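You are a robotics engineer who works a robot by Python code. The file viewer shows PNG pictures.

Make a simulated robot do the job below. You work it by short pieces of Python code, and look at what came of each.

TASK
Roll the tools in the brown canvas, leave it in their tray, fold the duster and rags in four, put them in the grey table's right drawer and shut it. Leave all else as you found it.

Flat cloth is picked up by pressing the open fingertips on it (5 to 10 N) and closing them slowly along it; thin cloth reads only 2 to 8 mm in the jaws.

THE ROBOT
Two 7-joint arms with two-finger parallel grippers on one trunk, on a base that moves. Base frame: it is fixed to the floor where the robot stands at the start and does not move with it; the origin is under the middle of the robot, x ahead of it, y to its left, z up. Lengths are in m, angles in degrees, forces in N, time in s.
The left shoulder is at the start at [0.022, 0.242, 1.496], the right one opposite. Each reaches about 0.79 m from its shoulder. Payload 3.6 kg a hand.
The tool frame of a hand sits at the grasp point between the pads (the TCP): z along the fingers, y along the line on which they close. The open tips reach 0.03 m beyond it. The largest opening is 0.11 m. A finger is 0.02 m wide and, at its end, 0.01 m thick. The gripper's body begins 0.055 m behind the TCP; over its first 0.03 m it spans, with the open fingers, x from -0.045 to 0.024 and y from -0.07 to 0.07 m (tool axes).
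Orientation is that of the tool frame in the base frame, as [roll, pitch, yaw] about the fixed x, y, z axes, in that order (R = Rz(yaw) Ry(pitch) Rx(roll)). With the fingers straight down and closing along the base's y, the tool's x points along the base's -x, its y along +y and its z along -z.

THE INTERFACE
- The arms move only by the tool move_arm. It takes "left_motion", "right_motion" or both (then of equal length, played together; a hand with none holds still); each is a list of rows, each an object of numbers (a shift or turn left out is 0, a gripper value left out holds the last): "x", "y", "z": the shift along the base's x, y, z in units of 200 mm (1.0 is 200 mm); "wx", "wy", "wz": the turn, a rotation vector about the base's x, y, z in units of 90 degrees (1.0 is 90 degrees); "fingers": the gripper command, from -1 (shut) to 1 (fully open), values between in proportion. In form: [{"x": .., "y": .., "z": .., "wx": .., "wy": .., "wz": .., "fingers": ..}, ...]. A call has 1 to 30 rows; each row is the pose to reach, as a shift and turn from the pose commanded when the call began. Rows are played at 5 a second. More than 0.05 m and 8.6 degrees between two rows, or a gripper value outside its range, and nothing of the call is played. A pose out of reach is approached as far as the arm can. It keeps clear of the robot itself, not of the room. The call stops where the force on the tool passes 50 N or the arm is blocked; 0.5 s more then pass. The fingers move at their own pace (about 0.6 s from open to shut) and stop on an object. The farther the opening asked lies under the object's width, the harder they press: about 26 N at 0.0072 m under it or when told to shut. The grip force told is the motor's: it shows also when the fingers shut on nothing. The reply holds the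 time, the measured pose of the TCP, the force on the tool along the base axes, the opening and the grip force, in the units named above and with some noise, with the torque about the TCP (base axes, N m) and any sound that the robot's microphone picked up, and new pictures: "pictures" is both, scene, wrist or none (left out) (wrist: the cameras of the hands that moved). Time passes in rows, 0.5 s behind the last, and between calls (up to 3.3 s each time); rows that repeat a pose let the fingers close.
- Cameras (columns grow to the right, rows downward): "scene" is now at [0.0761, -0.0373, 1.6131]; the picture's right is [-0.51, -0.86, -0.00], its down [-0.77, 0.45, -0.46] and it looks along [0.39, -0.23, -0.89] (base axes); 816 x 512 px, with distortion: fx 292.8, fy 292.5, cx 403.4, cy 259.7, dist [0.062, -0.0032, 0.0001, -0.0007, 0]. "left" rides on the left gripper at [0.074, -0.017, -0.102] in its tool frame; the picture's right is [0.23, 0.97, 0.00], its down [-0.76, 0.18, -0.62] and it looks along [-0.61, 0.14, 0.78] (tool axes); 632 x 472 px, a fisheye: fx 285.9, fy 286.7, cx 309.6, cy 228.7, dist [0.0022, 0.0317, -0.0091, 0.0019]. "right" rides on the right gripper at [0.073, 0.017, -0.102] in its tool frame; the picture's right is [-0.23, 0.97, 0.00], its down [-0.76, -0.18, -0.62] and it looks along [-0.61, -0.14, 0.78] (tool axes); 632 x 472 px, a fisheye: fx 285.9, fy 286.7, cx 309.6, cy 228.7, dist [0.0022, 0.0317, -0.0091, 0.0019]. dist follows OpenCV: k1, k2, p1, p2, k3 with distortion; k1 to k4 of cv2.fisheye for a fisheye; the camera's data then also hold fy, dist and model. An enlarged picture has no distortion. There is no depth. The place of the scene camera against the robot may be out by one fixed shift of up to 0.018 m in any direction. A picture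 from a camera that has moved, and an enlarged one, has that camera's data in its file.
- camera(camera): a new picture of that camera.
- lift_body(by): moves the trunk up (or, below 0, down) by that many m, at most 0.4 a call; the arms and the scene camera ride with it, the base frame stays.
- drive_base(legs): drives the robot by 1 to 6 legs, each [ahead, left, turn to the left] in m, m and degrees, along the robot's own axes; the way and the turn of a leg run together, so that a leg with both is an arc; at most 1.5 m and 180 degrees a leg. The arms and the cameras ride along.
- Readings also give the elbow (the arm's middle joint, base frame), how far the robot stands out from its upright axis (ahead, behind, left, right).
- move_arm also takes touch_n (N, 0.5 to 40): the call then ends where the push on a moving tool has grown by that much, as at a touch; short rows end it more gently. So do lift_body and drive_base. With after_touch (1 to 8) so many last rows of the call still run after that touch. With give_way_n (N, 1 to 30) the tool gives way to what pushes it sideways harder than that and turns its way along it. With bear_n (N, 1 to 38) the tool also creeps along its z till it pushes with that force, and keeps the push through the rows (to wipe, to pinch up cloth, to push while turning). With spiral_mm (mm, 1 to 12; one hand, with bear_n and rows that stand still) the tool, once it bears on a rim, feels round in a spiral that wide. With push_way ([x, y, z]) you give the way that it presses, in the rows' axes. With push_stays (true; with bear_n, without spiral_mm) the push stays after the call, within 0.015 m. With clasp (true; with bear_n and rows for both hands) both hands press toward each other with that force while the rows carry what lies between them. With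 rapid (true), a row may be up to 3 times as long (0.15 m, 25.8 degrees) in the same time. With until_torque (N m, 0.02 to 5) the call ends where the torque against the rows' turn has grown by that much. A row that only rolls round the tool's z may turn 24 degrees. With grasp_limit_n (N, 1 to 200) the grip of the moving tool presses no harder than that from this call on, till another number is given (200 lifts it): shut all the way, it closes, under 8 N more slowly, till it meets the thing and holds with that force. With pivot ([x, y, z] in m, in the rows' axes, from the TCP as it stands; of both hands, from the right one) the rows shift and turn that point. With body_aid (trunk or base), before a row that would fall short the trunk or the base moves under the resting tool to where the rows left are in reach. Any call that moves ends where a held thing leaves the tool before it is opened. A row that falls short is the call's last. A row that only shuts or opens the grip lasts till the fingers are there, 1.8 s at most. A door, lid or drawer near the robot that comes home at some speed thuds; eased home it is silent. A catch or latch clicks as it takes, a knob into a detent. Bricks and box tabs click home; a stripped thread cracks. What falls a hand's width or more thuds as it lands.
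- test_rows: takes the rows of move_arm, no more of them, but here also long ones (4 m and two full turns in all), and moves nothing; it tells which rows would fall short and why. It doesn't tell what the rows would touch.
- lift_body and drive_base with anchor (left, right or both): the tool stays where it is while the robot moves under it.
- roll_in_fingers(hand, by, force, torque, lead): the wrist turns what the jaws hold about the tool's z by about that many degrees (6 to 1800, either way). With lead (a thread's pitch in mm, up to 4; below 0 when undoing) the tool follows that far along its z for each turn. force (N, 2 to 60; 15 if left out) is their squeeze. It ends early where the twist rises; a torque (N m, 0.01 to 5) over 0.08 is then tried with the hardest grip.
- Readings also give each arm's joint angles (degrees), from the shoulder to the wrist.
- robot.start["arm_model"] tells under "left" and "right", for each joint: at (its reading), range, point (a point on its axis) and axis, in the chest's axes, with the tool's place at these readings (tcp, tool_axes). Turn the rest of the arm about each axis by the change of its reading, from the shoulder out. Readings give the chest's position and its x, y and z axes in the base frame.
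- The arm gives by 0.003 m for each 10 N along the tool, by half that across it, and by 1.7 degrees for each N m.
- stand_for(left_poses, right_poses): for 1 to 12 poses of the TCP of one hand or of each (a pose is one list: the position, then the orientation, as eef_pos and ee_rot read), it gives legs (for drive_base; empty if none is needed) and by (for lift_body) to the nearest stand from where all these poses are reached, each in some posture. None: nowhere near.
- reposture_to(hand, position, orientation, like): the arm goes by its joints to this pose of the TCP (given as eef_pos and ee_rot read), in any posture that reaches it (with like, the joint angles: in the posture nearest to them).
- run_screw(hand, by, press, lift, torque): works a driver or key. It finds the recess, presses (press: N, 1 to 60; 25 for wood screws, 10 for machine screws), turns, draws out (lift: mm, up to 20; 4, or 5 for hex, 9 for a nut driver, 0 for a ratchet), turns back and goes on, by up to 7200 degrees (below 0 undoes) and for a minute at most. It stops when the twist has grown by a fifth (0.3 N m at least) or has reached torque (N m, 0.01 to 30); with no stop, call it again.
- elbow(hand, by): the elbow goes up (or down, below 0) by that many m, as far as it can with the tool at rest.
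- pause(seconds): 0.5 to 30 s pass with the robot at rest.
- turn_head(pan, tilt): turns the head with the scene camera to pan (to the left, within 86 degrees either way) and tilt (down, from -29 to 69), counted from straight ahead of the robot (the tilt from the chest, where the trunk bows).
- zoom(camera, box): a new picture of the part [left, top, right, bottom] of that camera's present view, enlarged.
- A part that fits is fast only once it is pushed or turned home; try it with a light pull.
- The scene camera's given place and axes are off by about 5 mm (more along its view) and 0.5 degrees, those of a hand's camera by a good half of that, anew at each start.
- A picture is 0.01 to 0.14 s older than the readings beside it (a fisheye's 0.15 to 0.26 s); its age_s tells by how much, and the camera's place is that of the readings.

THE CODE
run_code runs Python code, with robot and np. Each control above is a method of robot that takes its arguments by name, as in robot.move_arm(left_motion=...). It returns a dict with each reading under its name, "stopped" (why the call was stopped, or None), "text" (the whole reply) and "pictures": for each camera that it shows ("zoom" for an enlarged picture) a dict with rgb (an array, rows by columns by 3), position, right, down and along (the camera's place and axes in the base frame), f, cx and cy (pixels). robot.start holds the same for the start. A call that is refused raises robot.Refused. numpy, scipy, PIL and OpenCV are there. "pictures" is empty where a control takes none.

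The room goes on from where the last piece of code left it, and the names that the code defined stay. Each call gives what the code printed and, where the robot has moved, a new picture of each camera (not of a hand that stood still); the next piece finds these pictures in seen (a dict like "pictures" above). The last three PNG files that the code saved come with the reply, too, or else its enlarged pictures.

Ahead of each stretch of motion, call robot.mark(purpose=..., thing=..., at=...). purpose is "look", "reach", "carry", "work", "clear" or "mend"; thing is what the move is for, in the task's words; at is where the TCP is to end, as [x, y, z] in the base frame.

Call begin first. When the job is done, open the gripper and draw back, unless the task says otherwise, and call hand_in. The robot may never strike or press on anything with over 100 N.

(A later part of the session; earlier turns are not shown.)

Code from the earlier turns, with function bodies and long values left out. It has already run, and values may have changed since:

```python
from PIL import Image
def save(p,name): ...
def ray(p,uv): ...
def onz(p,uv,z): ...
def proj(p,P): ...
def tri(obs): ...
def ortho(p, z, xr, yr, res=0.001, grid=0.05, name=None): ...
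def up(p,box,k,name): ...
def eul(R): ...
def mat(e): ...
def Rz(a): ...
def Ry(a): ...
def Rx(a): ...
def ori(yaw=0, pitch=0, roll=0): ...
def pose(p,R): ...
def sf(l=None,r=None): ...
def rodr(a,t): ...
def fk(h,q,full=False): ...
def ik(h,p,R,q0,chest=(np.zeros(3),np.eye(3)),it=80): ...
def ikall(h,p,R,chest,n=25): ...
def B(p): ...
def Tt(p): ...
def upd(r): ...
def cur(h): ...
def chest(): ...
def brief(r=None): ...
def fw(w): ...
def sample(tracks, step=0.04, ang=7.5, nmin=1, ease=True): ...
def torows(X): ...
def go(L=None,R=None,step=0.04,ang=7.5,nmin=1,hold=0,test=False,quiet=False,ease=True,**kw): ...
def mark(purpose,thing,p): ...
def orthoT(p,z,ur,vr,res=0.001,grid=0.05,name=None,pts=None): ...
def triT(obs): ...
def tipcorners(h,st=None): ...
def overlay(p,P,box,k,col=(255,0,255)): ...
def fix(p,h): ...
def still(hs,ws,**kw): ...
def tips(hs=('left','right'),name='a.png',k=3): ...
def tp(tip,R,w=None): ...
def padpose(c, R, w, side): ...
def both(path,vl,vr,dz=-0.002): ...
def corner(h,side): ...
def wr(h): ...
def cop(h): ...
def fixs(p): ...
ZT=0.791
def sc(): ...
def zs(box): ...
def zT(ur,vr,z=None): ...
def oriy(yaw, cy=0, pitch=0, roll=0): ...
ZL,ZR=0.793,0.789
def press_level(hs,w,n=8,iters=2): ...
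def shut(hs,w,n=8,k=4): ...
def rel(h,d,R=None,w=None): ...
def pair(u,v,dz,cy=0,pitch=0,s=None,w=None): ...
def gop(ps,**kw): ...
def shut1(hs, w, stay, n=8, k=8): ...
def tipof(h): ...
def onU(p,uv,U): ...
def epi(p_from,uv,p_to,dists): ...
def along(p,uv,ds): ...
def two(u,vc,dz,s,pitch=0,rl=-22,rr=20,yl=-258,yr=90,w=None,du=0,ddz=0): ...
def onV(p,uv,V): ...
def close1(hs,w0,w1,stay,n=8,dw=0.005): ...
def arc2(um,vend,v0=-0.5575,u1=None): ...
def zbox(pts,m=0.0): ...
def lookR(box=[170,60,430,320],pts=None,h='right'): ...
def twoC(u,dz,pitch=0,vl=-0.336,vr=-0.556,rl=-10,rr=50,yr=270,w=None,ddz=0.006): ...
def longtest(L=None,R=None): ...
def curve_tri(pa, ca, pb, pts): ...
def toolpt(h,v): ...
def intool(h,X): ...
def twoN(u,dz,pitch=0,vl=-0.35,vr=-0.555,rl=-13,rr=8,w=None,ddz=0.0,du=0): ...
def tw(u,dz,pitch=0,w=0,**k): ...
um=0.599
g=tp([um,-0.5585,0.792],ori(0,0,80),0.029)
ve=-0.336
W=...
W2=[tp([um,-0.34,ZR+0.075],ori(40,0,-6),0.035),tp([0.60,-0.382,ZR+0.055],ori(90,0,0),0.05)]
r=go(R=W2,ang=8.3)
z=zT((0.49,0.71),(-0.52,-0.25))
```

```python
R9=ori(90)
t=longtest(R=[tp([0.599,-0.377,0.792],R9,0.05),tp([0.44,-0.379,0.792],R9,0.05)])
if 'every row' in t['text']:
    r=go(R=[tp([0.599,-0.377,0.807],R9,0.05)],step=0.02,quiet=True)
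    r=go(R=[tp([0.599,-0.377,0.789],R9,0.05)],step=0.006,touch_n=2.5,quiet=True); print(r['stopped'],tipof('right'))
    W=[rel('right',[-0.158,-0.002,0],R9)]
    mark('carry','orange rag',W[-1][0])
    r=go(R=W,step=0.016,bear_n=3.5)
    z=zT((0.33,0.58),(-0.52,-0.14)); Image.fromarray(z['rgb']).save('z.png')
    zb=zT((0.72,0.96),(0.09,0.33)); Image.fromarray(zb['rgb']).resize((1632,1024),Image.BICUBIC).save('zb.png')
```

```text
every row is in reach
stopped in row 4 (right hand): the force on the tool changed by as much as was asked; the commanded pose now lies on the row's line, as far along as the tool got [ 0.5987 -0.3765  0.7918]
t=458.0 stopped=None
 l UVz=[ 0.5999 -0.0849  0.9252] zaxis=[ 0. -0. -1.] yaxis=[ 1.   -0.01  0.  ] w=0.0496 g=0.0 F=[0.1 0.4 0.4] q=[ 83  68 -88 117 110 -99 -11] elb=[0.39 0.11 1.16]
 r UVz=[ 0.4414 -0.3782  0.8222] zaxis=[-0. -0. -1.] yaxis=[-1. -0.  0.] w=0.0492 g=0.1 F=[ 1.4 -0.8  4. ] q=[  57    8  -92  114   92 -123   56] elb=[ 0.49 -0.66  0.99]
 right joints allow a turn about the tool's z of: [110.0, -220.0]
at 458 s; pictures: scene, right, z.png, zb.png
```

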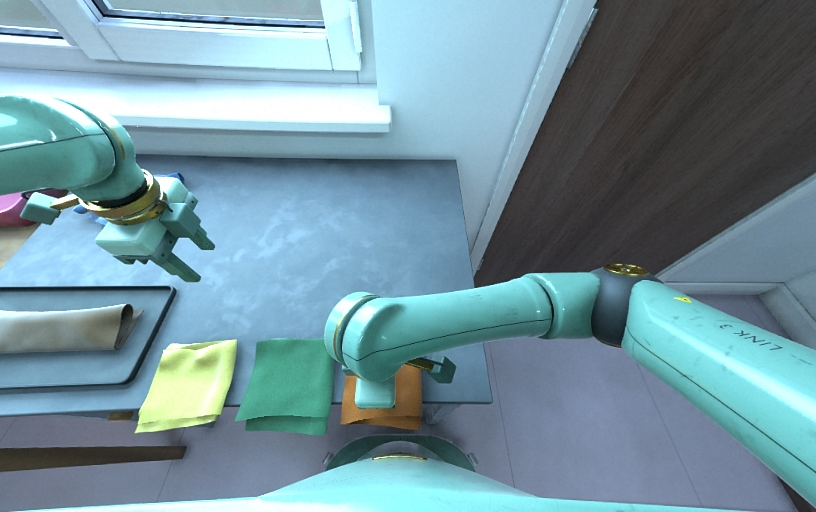

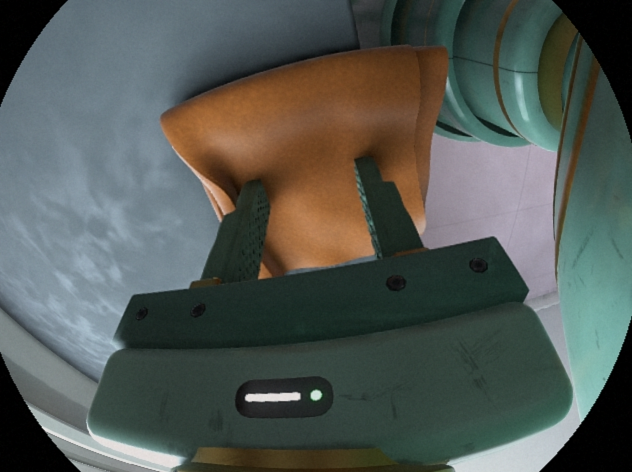

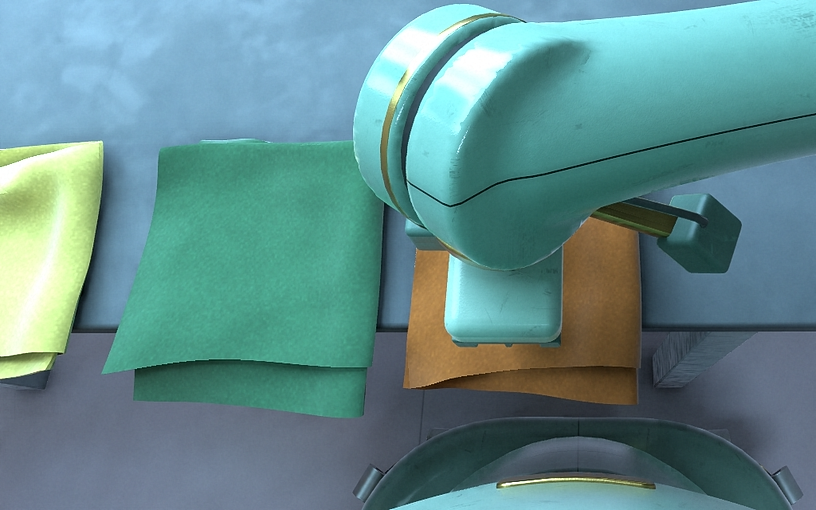

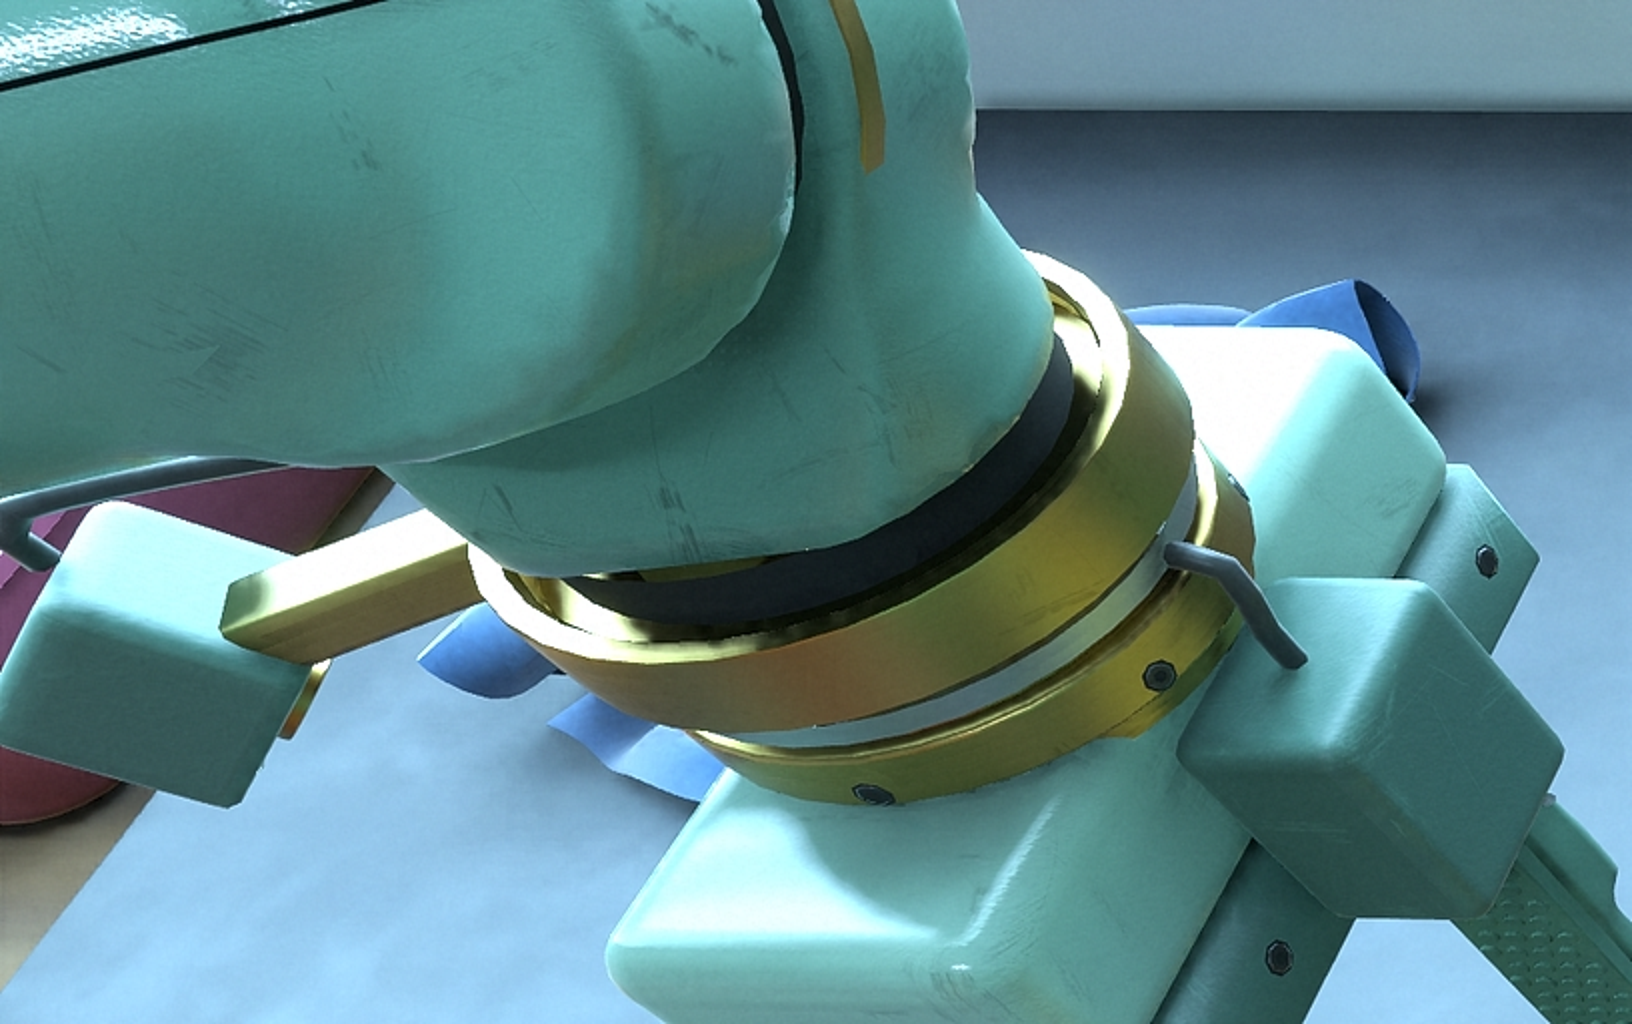

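```python
Rr=[tp([0.442,-0.379,0.82],ori(90),0.045),tp([0.50,-0.43,0.885],oriy(90,-3,0,25),0.03),tp([0.585,-0.49,0.94],oriy(90,-10,0,72),0.027)]
Ll=[tp([0.605,-0.06,0.897],ori(-82,-2,1),0.048),tp([0.63,0.05,0.90],ori(-45,-10,4),0.042),tp([0.665,0.155,0.90],ori(5,-22,6),0.04)]
t=go(L=Ll,R=Rr,test=True)
if 'every row' in t['text']:
    mark('reach','blue rag',Ll[-1][0])
    r=go(L=Ll,R=Rr)
    zb=zT((0.72,0.96),(0.09,0.33)); Image.fromarray(zb['rgb']).resize((1632,1024),Image.BICUBIC).save('zb.png')
```

```text
15 rows: every row is in reach
t=461.5 stopped=None
 l UVz=[0.6538 0.1521 0.9275] zaxis=[ 0.37  0.1  -0.92] yaxis=[-0.12  0.99  0.06] w=0.0407 g=0.2 F=[-0.1 -0.   0.4] q=[ 76  86 -83  93  94 -64  36] elb=[0.3  0.14 1.18]
 r UVz=[ 0.5798 -0.5185  0.9485] zaxis=[ 0.16  0.94 -0.31] yaxis=[-0.99  0.17  0.  ] w=0.0281 g=0.2 F=[ 0.5  0.3 -1.7] q=[ 18  47 -29 120 116 -55 -42] elb=[ 0.32 -0.87  0.98]
 left joints allow a turn about the tool's z of: [200.0, -130.0] | right joints allow a turn about the tool's z of: [260.0, -140.0]
at 461 s; pictures: scene, right, left, zb.png
```

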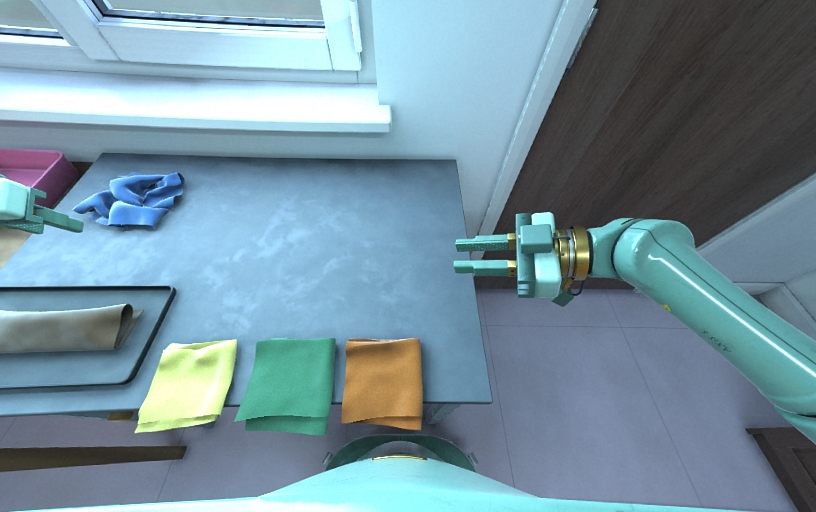

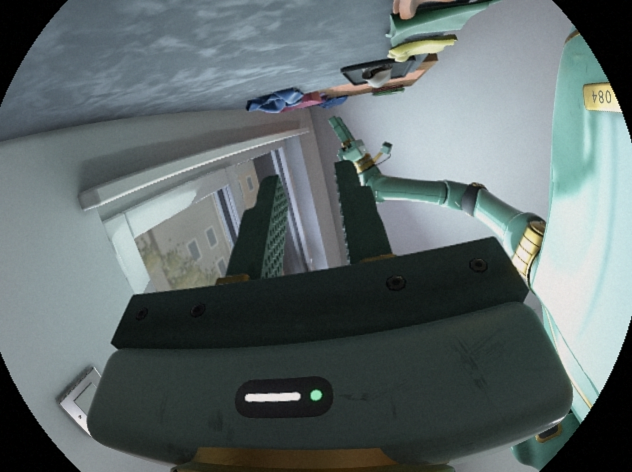

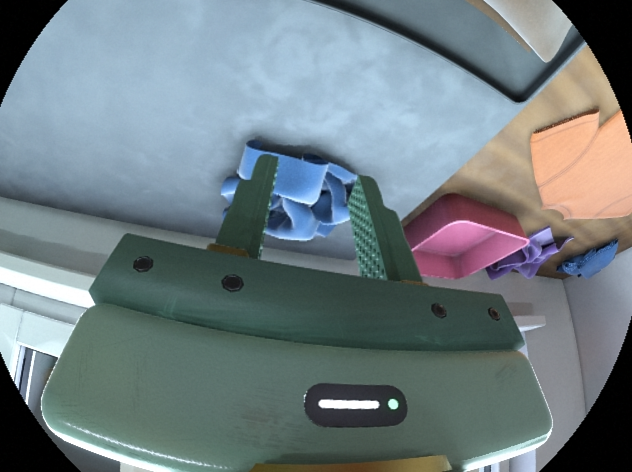

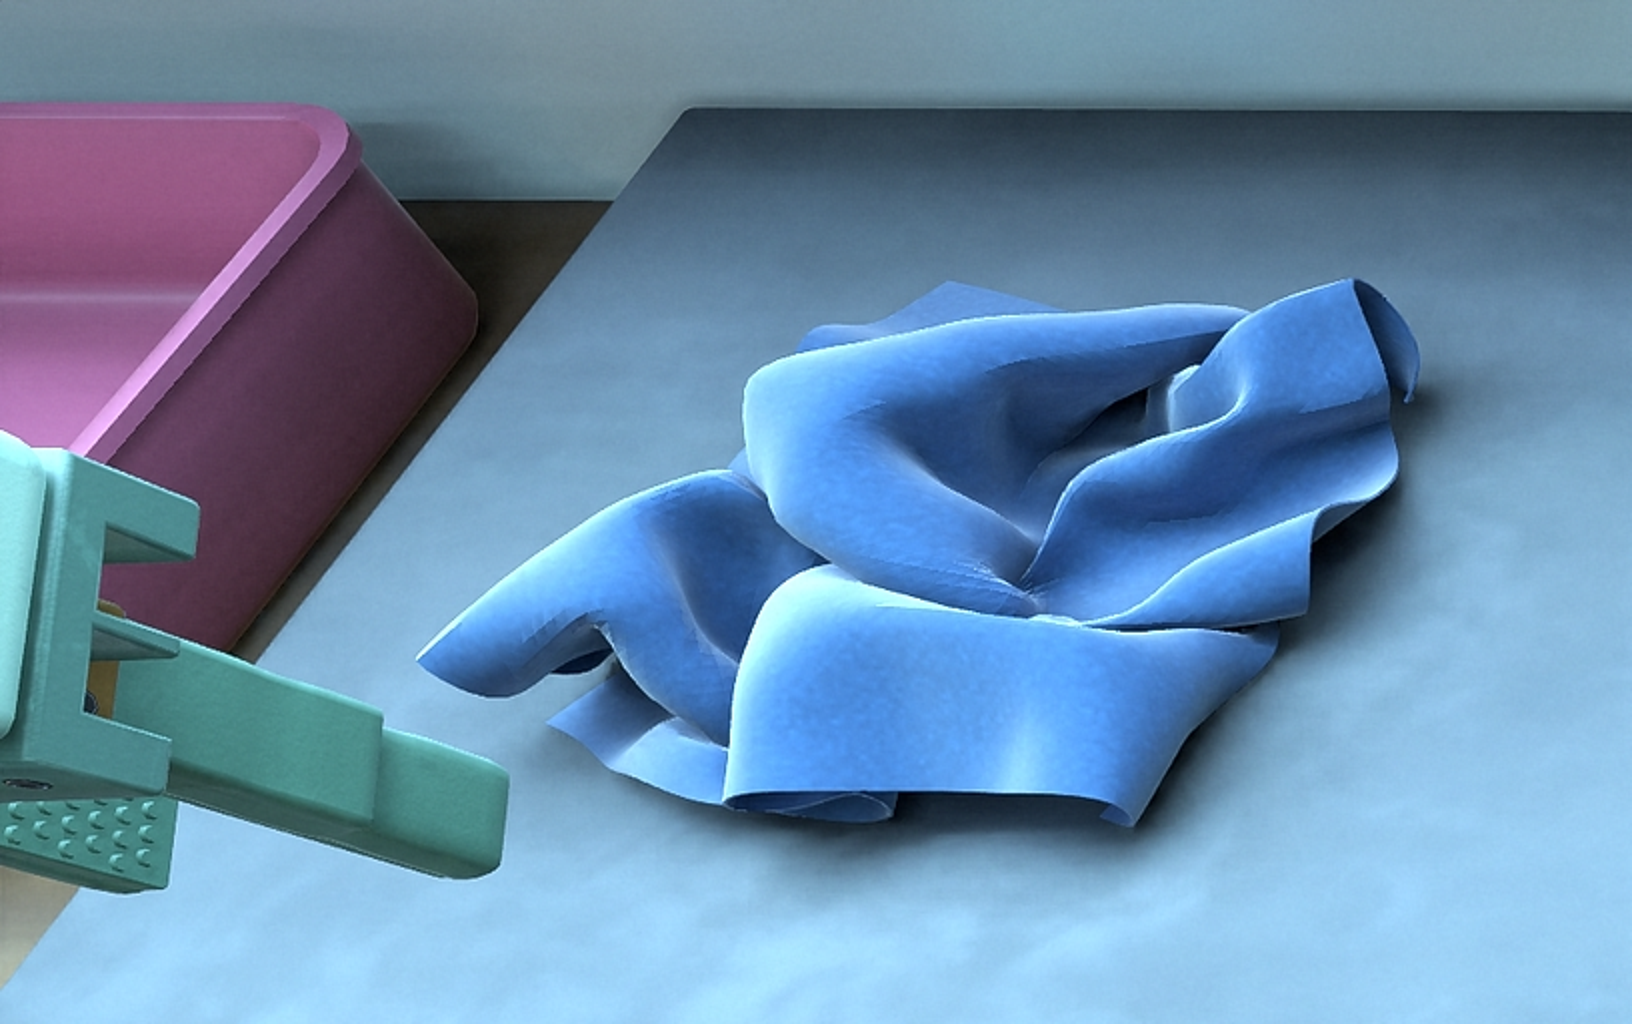

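```python
z=robot.zoom(camera='left',box=[225,115,375,265])['pictures']['zoom']; zl=fix(z,'left'); Image.fromarray(z['rgb']).resize((1264,1264),Image.BICUBIC).save('zl.png')
orthoT(zb,ZT+0.003,(0.72,0.96),(0.08,0.34),res=0.0003,grid=0.02,name='o.png');
z=robot.zoom(camera='right',box=[235,65,325,135])['pictures']['zoom']; zq=fix(z,'right'); Image.fromarray(z['rgb']).resize((1264,1264),Image.BICUBIC).save('zq.png')
```

```text
at 461 s; pictures: zl.png, o.png, zq.png
```

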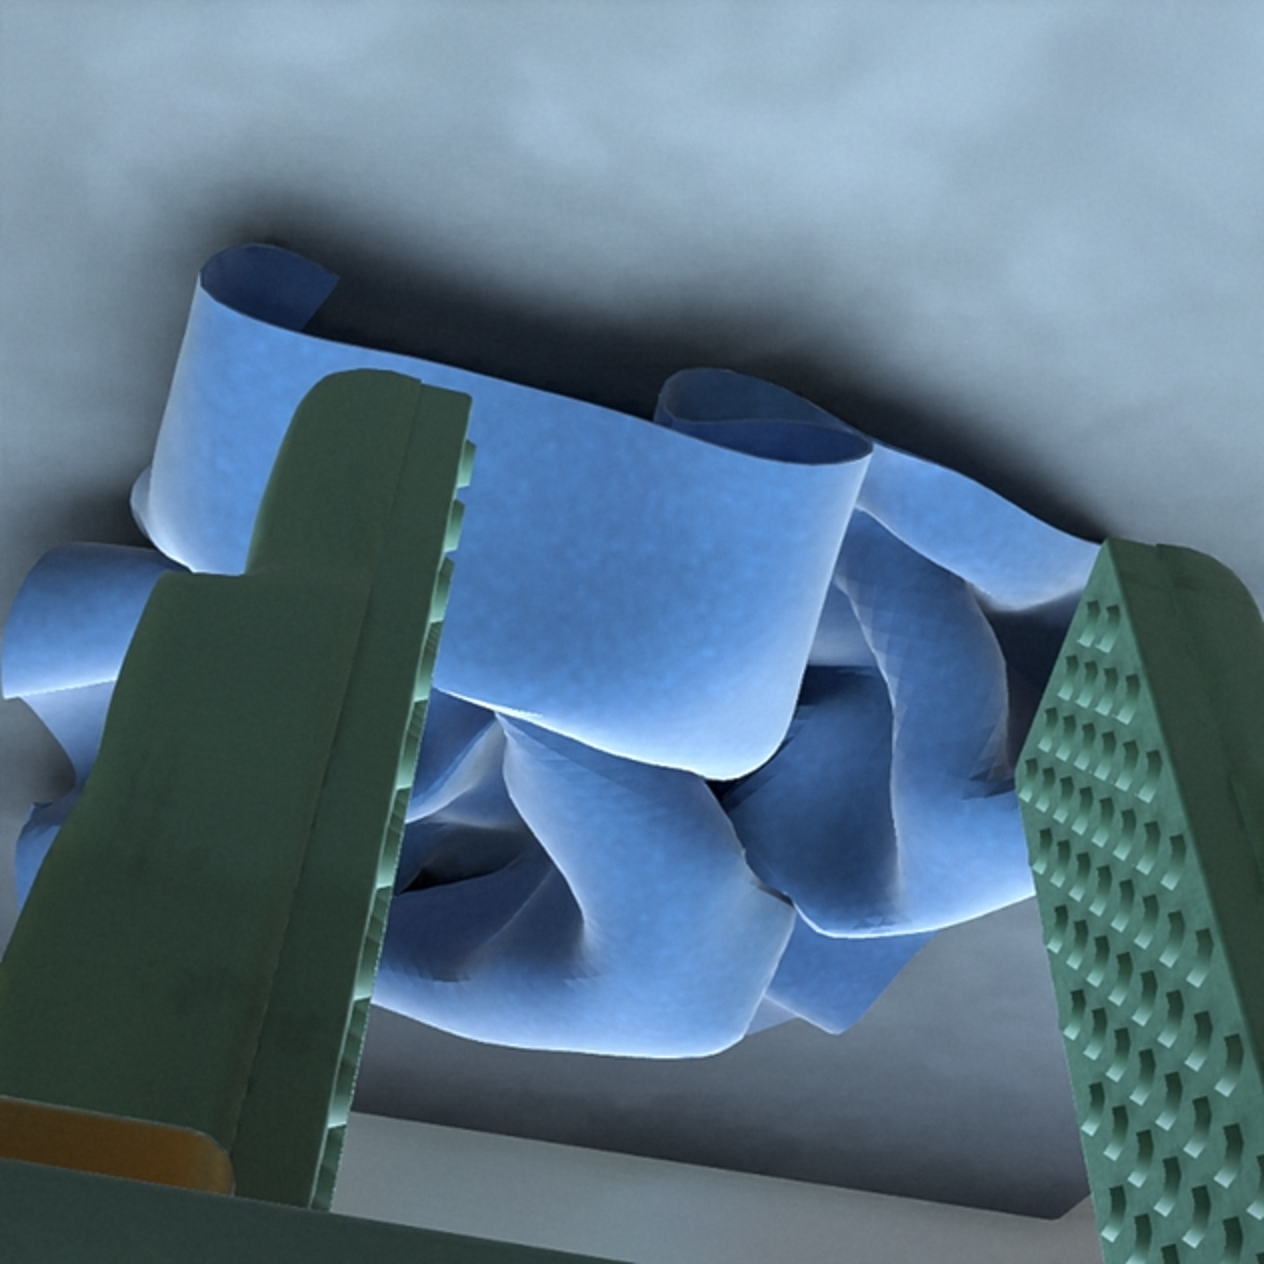

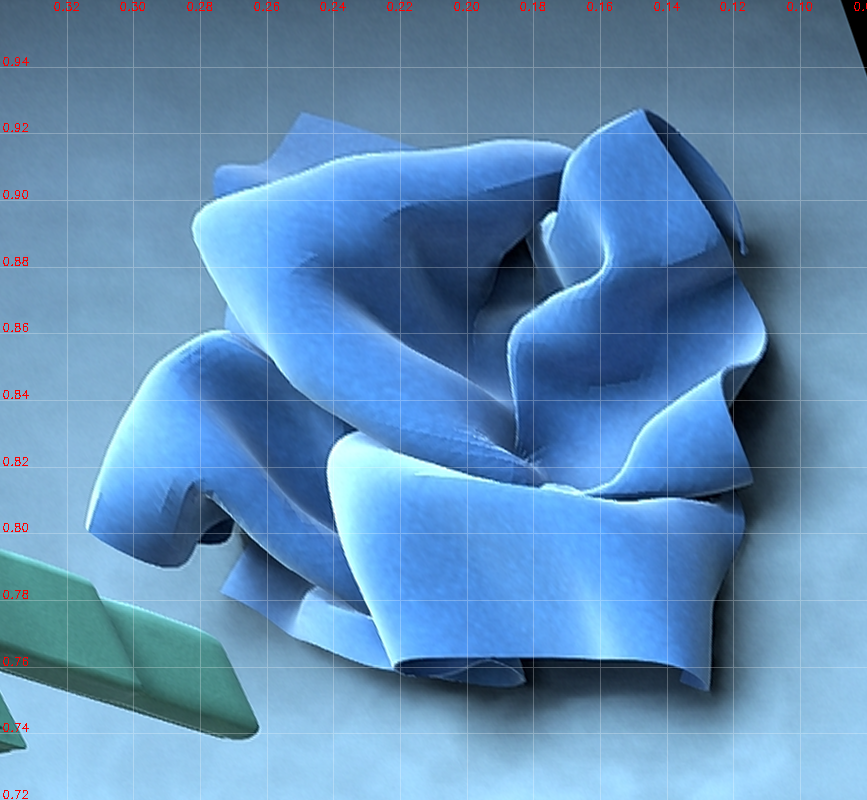

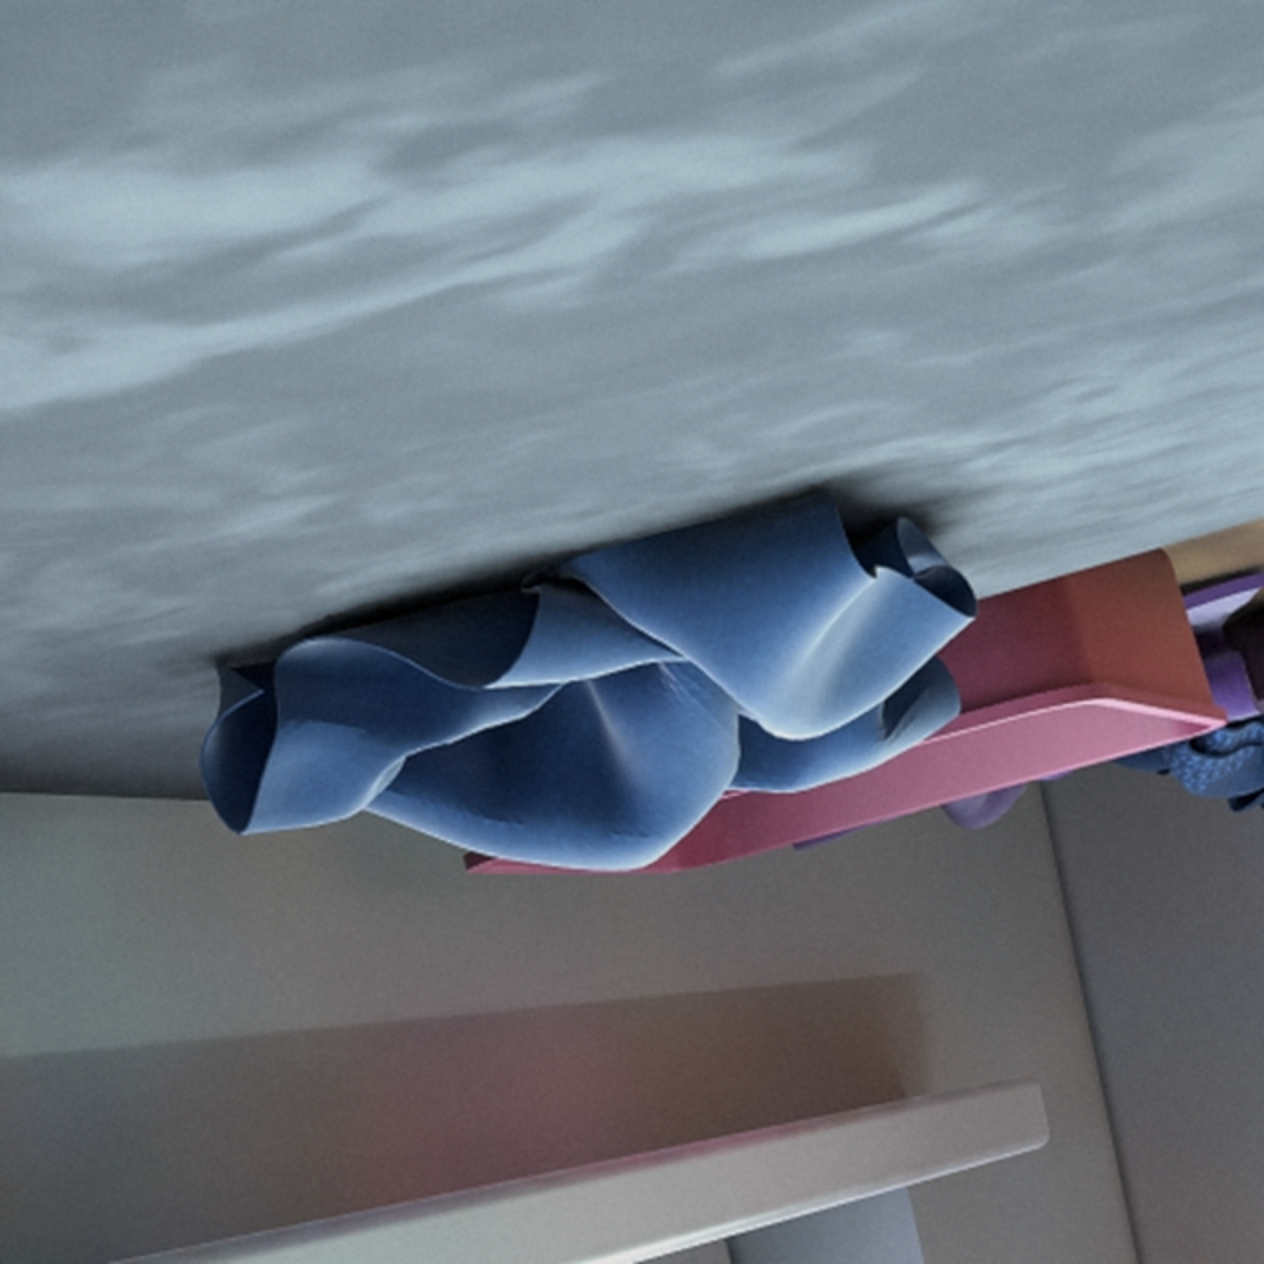

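```python
print('scroll right/bottom',triT([(zl,(103,134)),(zb,(570,410))]))
print('arch left',triT([(zl,(436,226)),(zb,(362,401))]))
print('corner',np.round(Tt(onz(zl,(169,138),0.794)),4))
for uv in [(200,280),(255,245),(300,332),(400,358),(155,540)]:
    print(uv,[np.round(Tt(onz(zl,np.array(uv)/2,z_)),3)[0] for z_ in (0.794,0.802,0.81)])
curve_tri(zl,[(200,280),(230,310),(300,332),(400,358),(600,405),(780,460)],zb,[(1130,812),(1100,797),(1000,793),(900,792)])
Rg=ori(0,-16,0)
longtest(L=[tp([0.745,0.14,0.85],ori(0,-20,2),0.036),tp([0.768,0.139,0.795],Rg,0.036)]);
longtest(L=[tp([0.745,0.14,0.85],ori(0,-20,2),0.036),tp([0.768,0.139,0.795],ori(0,-10,0),0.036)]);
```

```text
scroll right/bottom (array([0.7474, 0.1175, 0.8024]), [0.0003, 0.0003])
arch left (array([0.7426, 0.1981, 0.8113]), [0.0019, 0.0019])
corner [[0.752  0.1328 0.794 ]]
(200, 280) [array([0.759, 0.117, 0.794]), array([0.75 , 0.117, 0.802]), array([0.742, 0.117, 0.81 ])]
(255, 245) [array([0.751, 0.123, 0.794]), array([0.743, 0.122, 0.802]), array([0.735, 0.122, 0.81 ])]
(300, 332) [array([0.763, 0.13 , 0.794]), array([0.754, 0.13 , 0.802]), array([0.746, 0.129, 0.81 ])]
(400, 358) [array([0.763, 0.143, 0.794]), array([0.754, 0.142, 0.802]), array([0.746, 0.141, 0.81 ])]
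(155, 540) [array([0.81 , 0.118, 0.794]), array([0.8  , 0.118, 0.802]), array([0.79 , 0.118, 0.81 ])]
(1130, 812) (array([0.7467, 0.1172, 0.8055]), [0.0001, 0.0001]) [200. 280.]
(1100, 797) (array([0.7518, 0.1268, 0.8044]), [0.0, 0.0]) [278. 325.]
(1000, 793) (array([0.757 , 0.1549, 0.7992]), [0.0, 0.0]) [502. 382.]
(900, 792) (array([0.7577, 0.1778, 0.7987]), [0.0, 0.0]) [677. 428.]
every row is in reach
every row is in reach
at 461 s; pictures: scene
```

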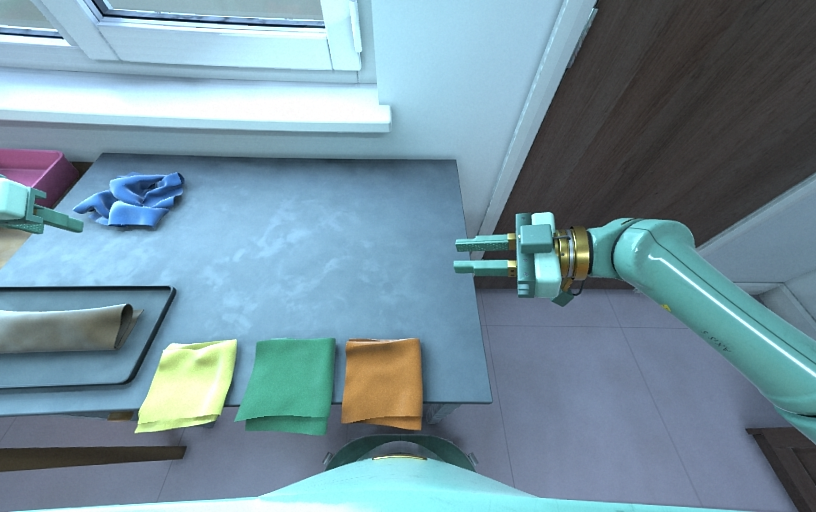

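```python
Rg=ori(0,-11,0)
W=[tp([0.725,0.135,0.86],ori(2,-17,2),0.032),tp([0.754,0.1265,0.822],Rg,0.028)]
mark('reach','blue rag',tp([0.757,0.1265,0.795],Rg)[0])
r=go(L=W,step=0.03,quiet=True)
r=go(L=[tp([0.757,0.1265,0.792],Rg,0.028)],step=0.005,touch_n=3)
print(tipof('left'))
z=robot.zoom(camera='left',box=[245,110,395,260])['pictures']['zoom']; Image.fromarray(z['rgb']).save('zl.png')
zo=zT((0.72,0.84),(0.08,0.22)); Image.fromarray(zo['rgb']).save('z.png')
```

```text
t=465.4 stopped=stopped in row 7 (left hand): the force on the tool changed by as much as was asked; the commanded pose now lies on the row's line, as far along as the tool got
 l UVz=[0.751  0.1264 0.8244] zaxis=[ 0.19 -0.   -0.98] yaxis=[ 0.  1. -0.] w=0.0278 g=0.1 F=[0.2 0.1 0.8] q=[ 73  52 -83  44 110 -70  10] elb=[0.45 0.06 1.11]
 r UVz=[ 0.5793 -0.5186  0.9478] zaxis=[ 0.16  0.94 -0.31] yaxis=[-0.99  0.17  0.  ] w=0.0281 g=0.1 F=[ 0.4  0.3 -1.7] q=[ 18  47 -29 119 116 -55 -44] elb=[ 0.32 -0.87  0.98]
 left joints allow a turn about the tool's z of: [180.0, -160.0] | stopped in row 7 (left hand): the force on the tool changed by as much as was asked; the commanded pose now lies on the row's line, as far along as the tool got
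[0.7567 0.1264 0.795 ]
at 465 s; pictures: scene, left, zl.png, z.png
```

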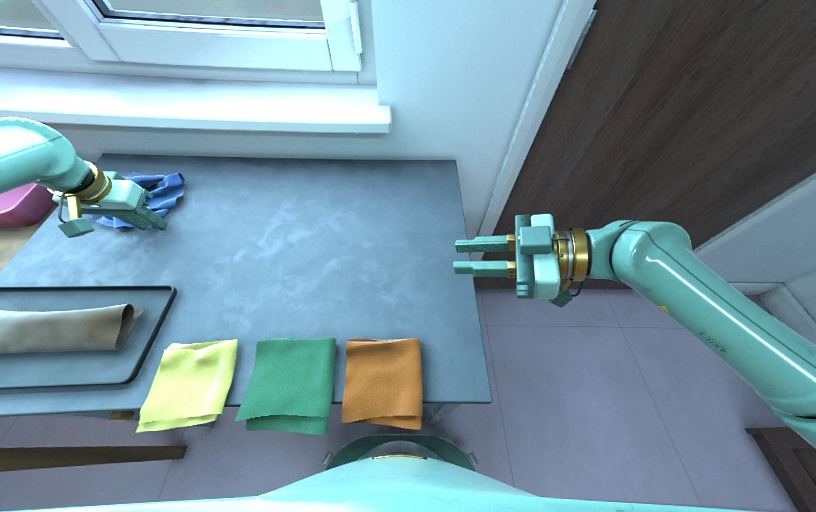

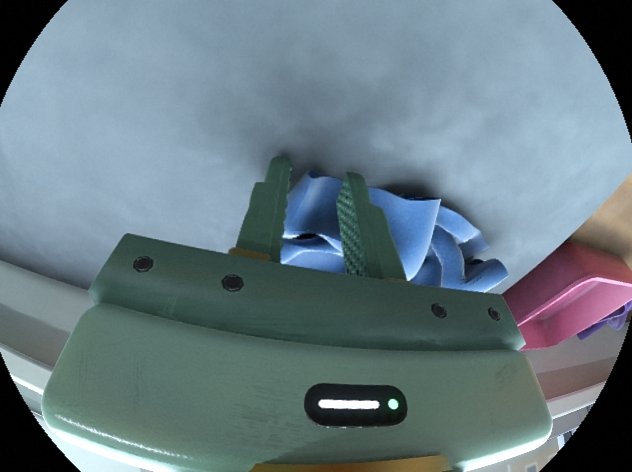

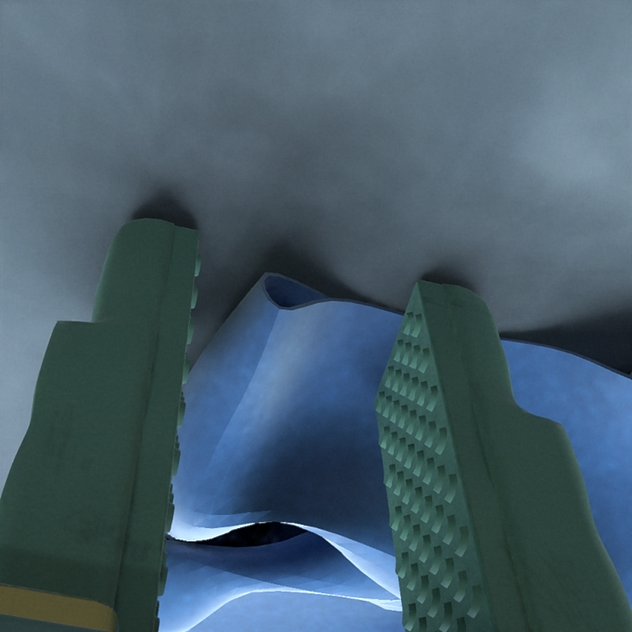

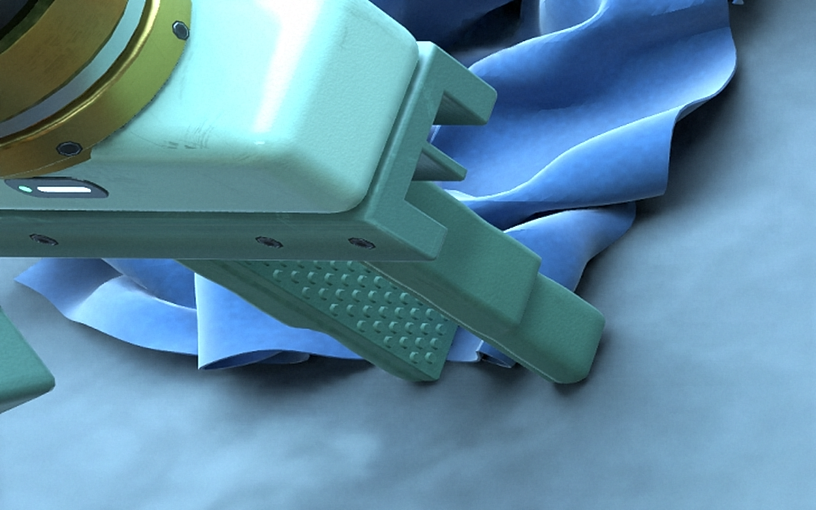

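```python
r=still(['left'],[0.021,0.014,0.007,0,0],bear_n=3); brief(r)
mark('carry','blue rag',tp([0.745,0.11,0.86],Rg)[0])
r=go(L=[tp([0.754,0.125,0.815],Rg,0),tp([0.742,0.105,0.86],ori(3,-13,-1),0)],step=0.02)
z=robot.zoom(camera='left',box=[225,100,415,290])['pictures']['zoom']; Image.fromarray(z['rgb']).save('zl.png')
zo=zT((0.70,0.94),(0.04,0.30)); Image.fromarray(zo['rgb']).save('z.png')
```

```text
t=466.9 stopped=None
 l UVz=[0.7511 0.1269 0.8243] zaxis=[ 0.19 -0.   -0.98] yaxis=[0. 1. 0.] w=0.0022 g=25.5 F=[0.8 0.8 3.6] q=[ 73  52 -83  44 109 -70  10] elb=[0.45 0.06 1.11]
 r UVz=[ 0.5793 -0.5186  0.9478] zaxis=[ 0.16  0.94 -0.31] yaxis=[-0.99  0.17  0.  ] w=0.0281 g=0.1 F=[ 0.3  0.2 -1.7] q=[ 18  47 -29 119 116 -55 -44] elb=[ 0.32 -0.87  0.98]
 left joints allow a turn about the tool's z of: [180.0, -160.0]
t=468.3 stopped=None
 l UVz=[0.7349 0.1054 0.8882] zaxis=[ 0.22 -0.01 -0.98] yaxis=[-0.05  1.   -0.02] w=0.0022 g=24.8 F=[0.2 0.1 0.1] q=[ 78  63 -83  67 107 -75  28] elb=[0.41 0.1  1.14]
 r UVz=[ 0.5795 -0.5184  0.9478] zaxis=[ 0.16  0.94 -0.31] yaxis=[-0.99  0.17  0.  ] w=0.0281 g=0.1 F=[ 0.5  0.4 -1.8] q=[ 18  47 -29 119 116 -55 -44] elb=[ 0.32 -0.87  0.98]
 left joints allow a turn about the tool's z of: [200.0, -150.0]
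at 468 s; pictures: scene, left, zl.png, z.png
```

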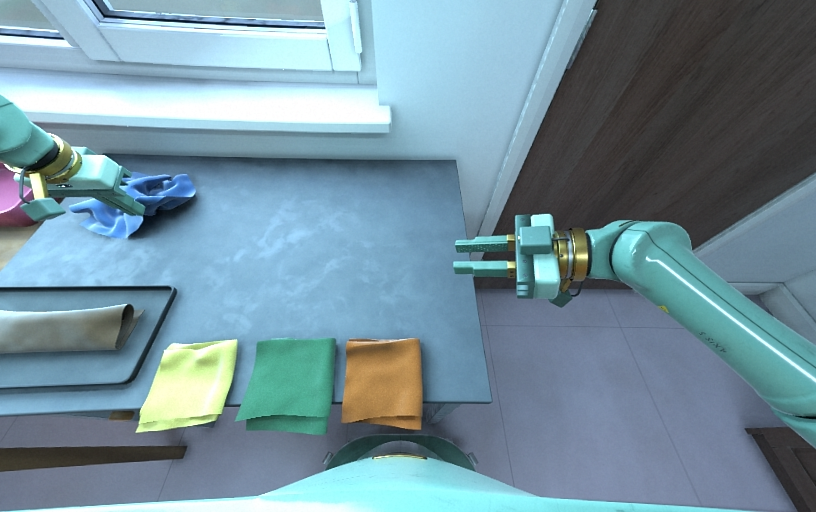

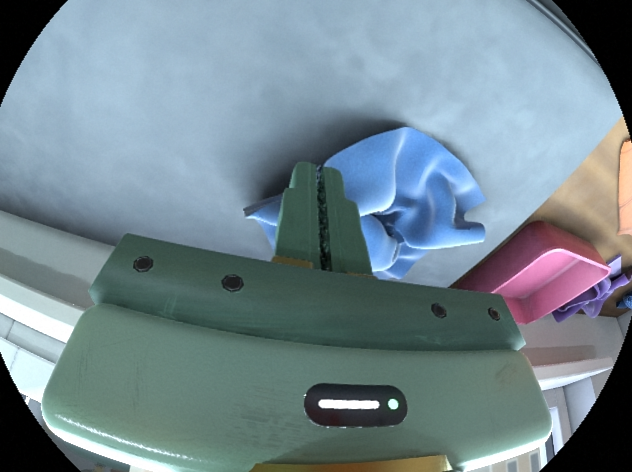

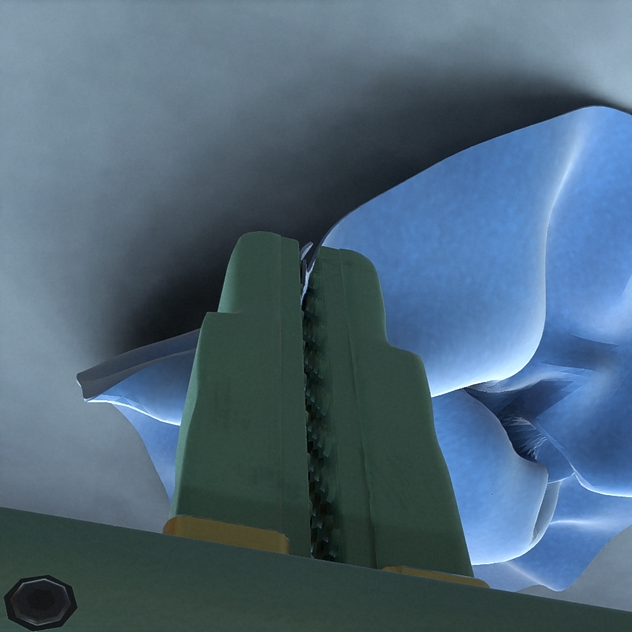

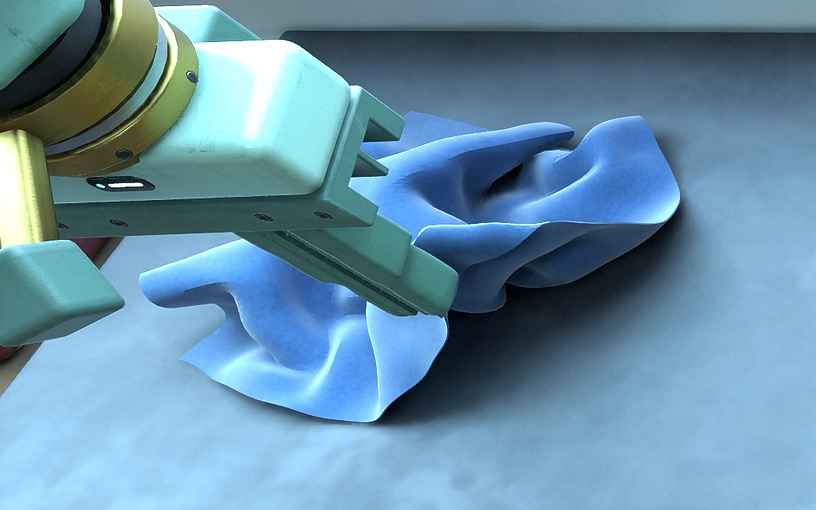

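```python
W=[tp([0.73,0.03,0.98],ori(15,-13,-12),0),tp([0.70,-0.10,1.10],ori(35,-10,-28),0),tp([0.645,-0.25,1.16],ori(55,-4,-42),0),tp([0.60,-0.35,1.17],ori(70,0,-48),0)]
t=go(L=W,test=True,step=0.036)
if 'every row' in t['text']:
    mark('carry','blue rag',W[-1][0])
    r=go(L=W,step=0.036,hold=2)
    zr,zo=lookR(box=[170,0,470,300],pts=[[u,v,z] for u in (0.52,0.66) for v in (-0.22,-0.48) for z in (0.79,1.15)])
```

```text
18 rows: every row is in reach
t=472.6 stopped=None
 l UVz=[ 0.5998 -0.3271  1.1901] zaxis=[ 0.   -0.75 -0.67] yaxis=[-0.94  0.23 -0.26] w=0.0022 g=25.8 F=[-0.5  0.2 -0.1] q=[113  52 -85 116 145 -67 150] elb=[0.46 0.06 1.25]
 r UVz=[ 0.5794 -0.5185  0.9478] zaxis=[ 0.16  0.94 -0.31] yaxis=[-0.99  0.17  0.  ] w=0.0281 g=0.0 F=[ 0.4  0.3 -1.7] q=[ 18  47 -29 119 116 -55 -44] elb=[ 0.32 -0.87  0.98]
 left joints allow a turn about the tool's z of: [360.0, -40.0]
at 474 s; pictures: scene, left, zr.png, z.png
```

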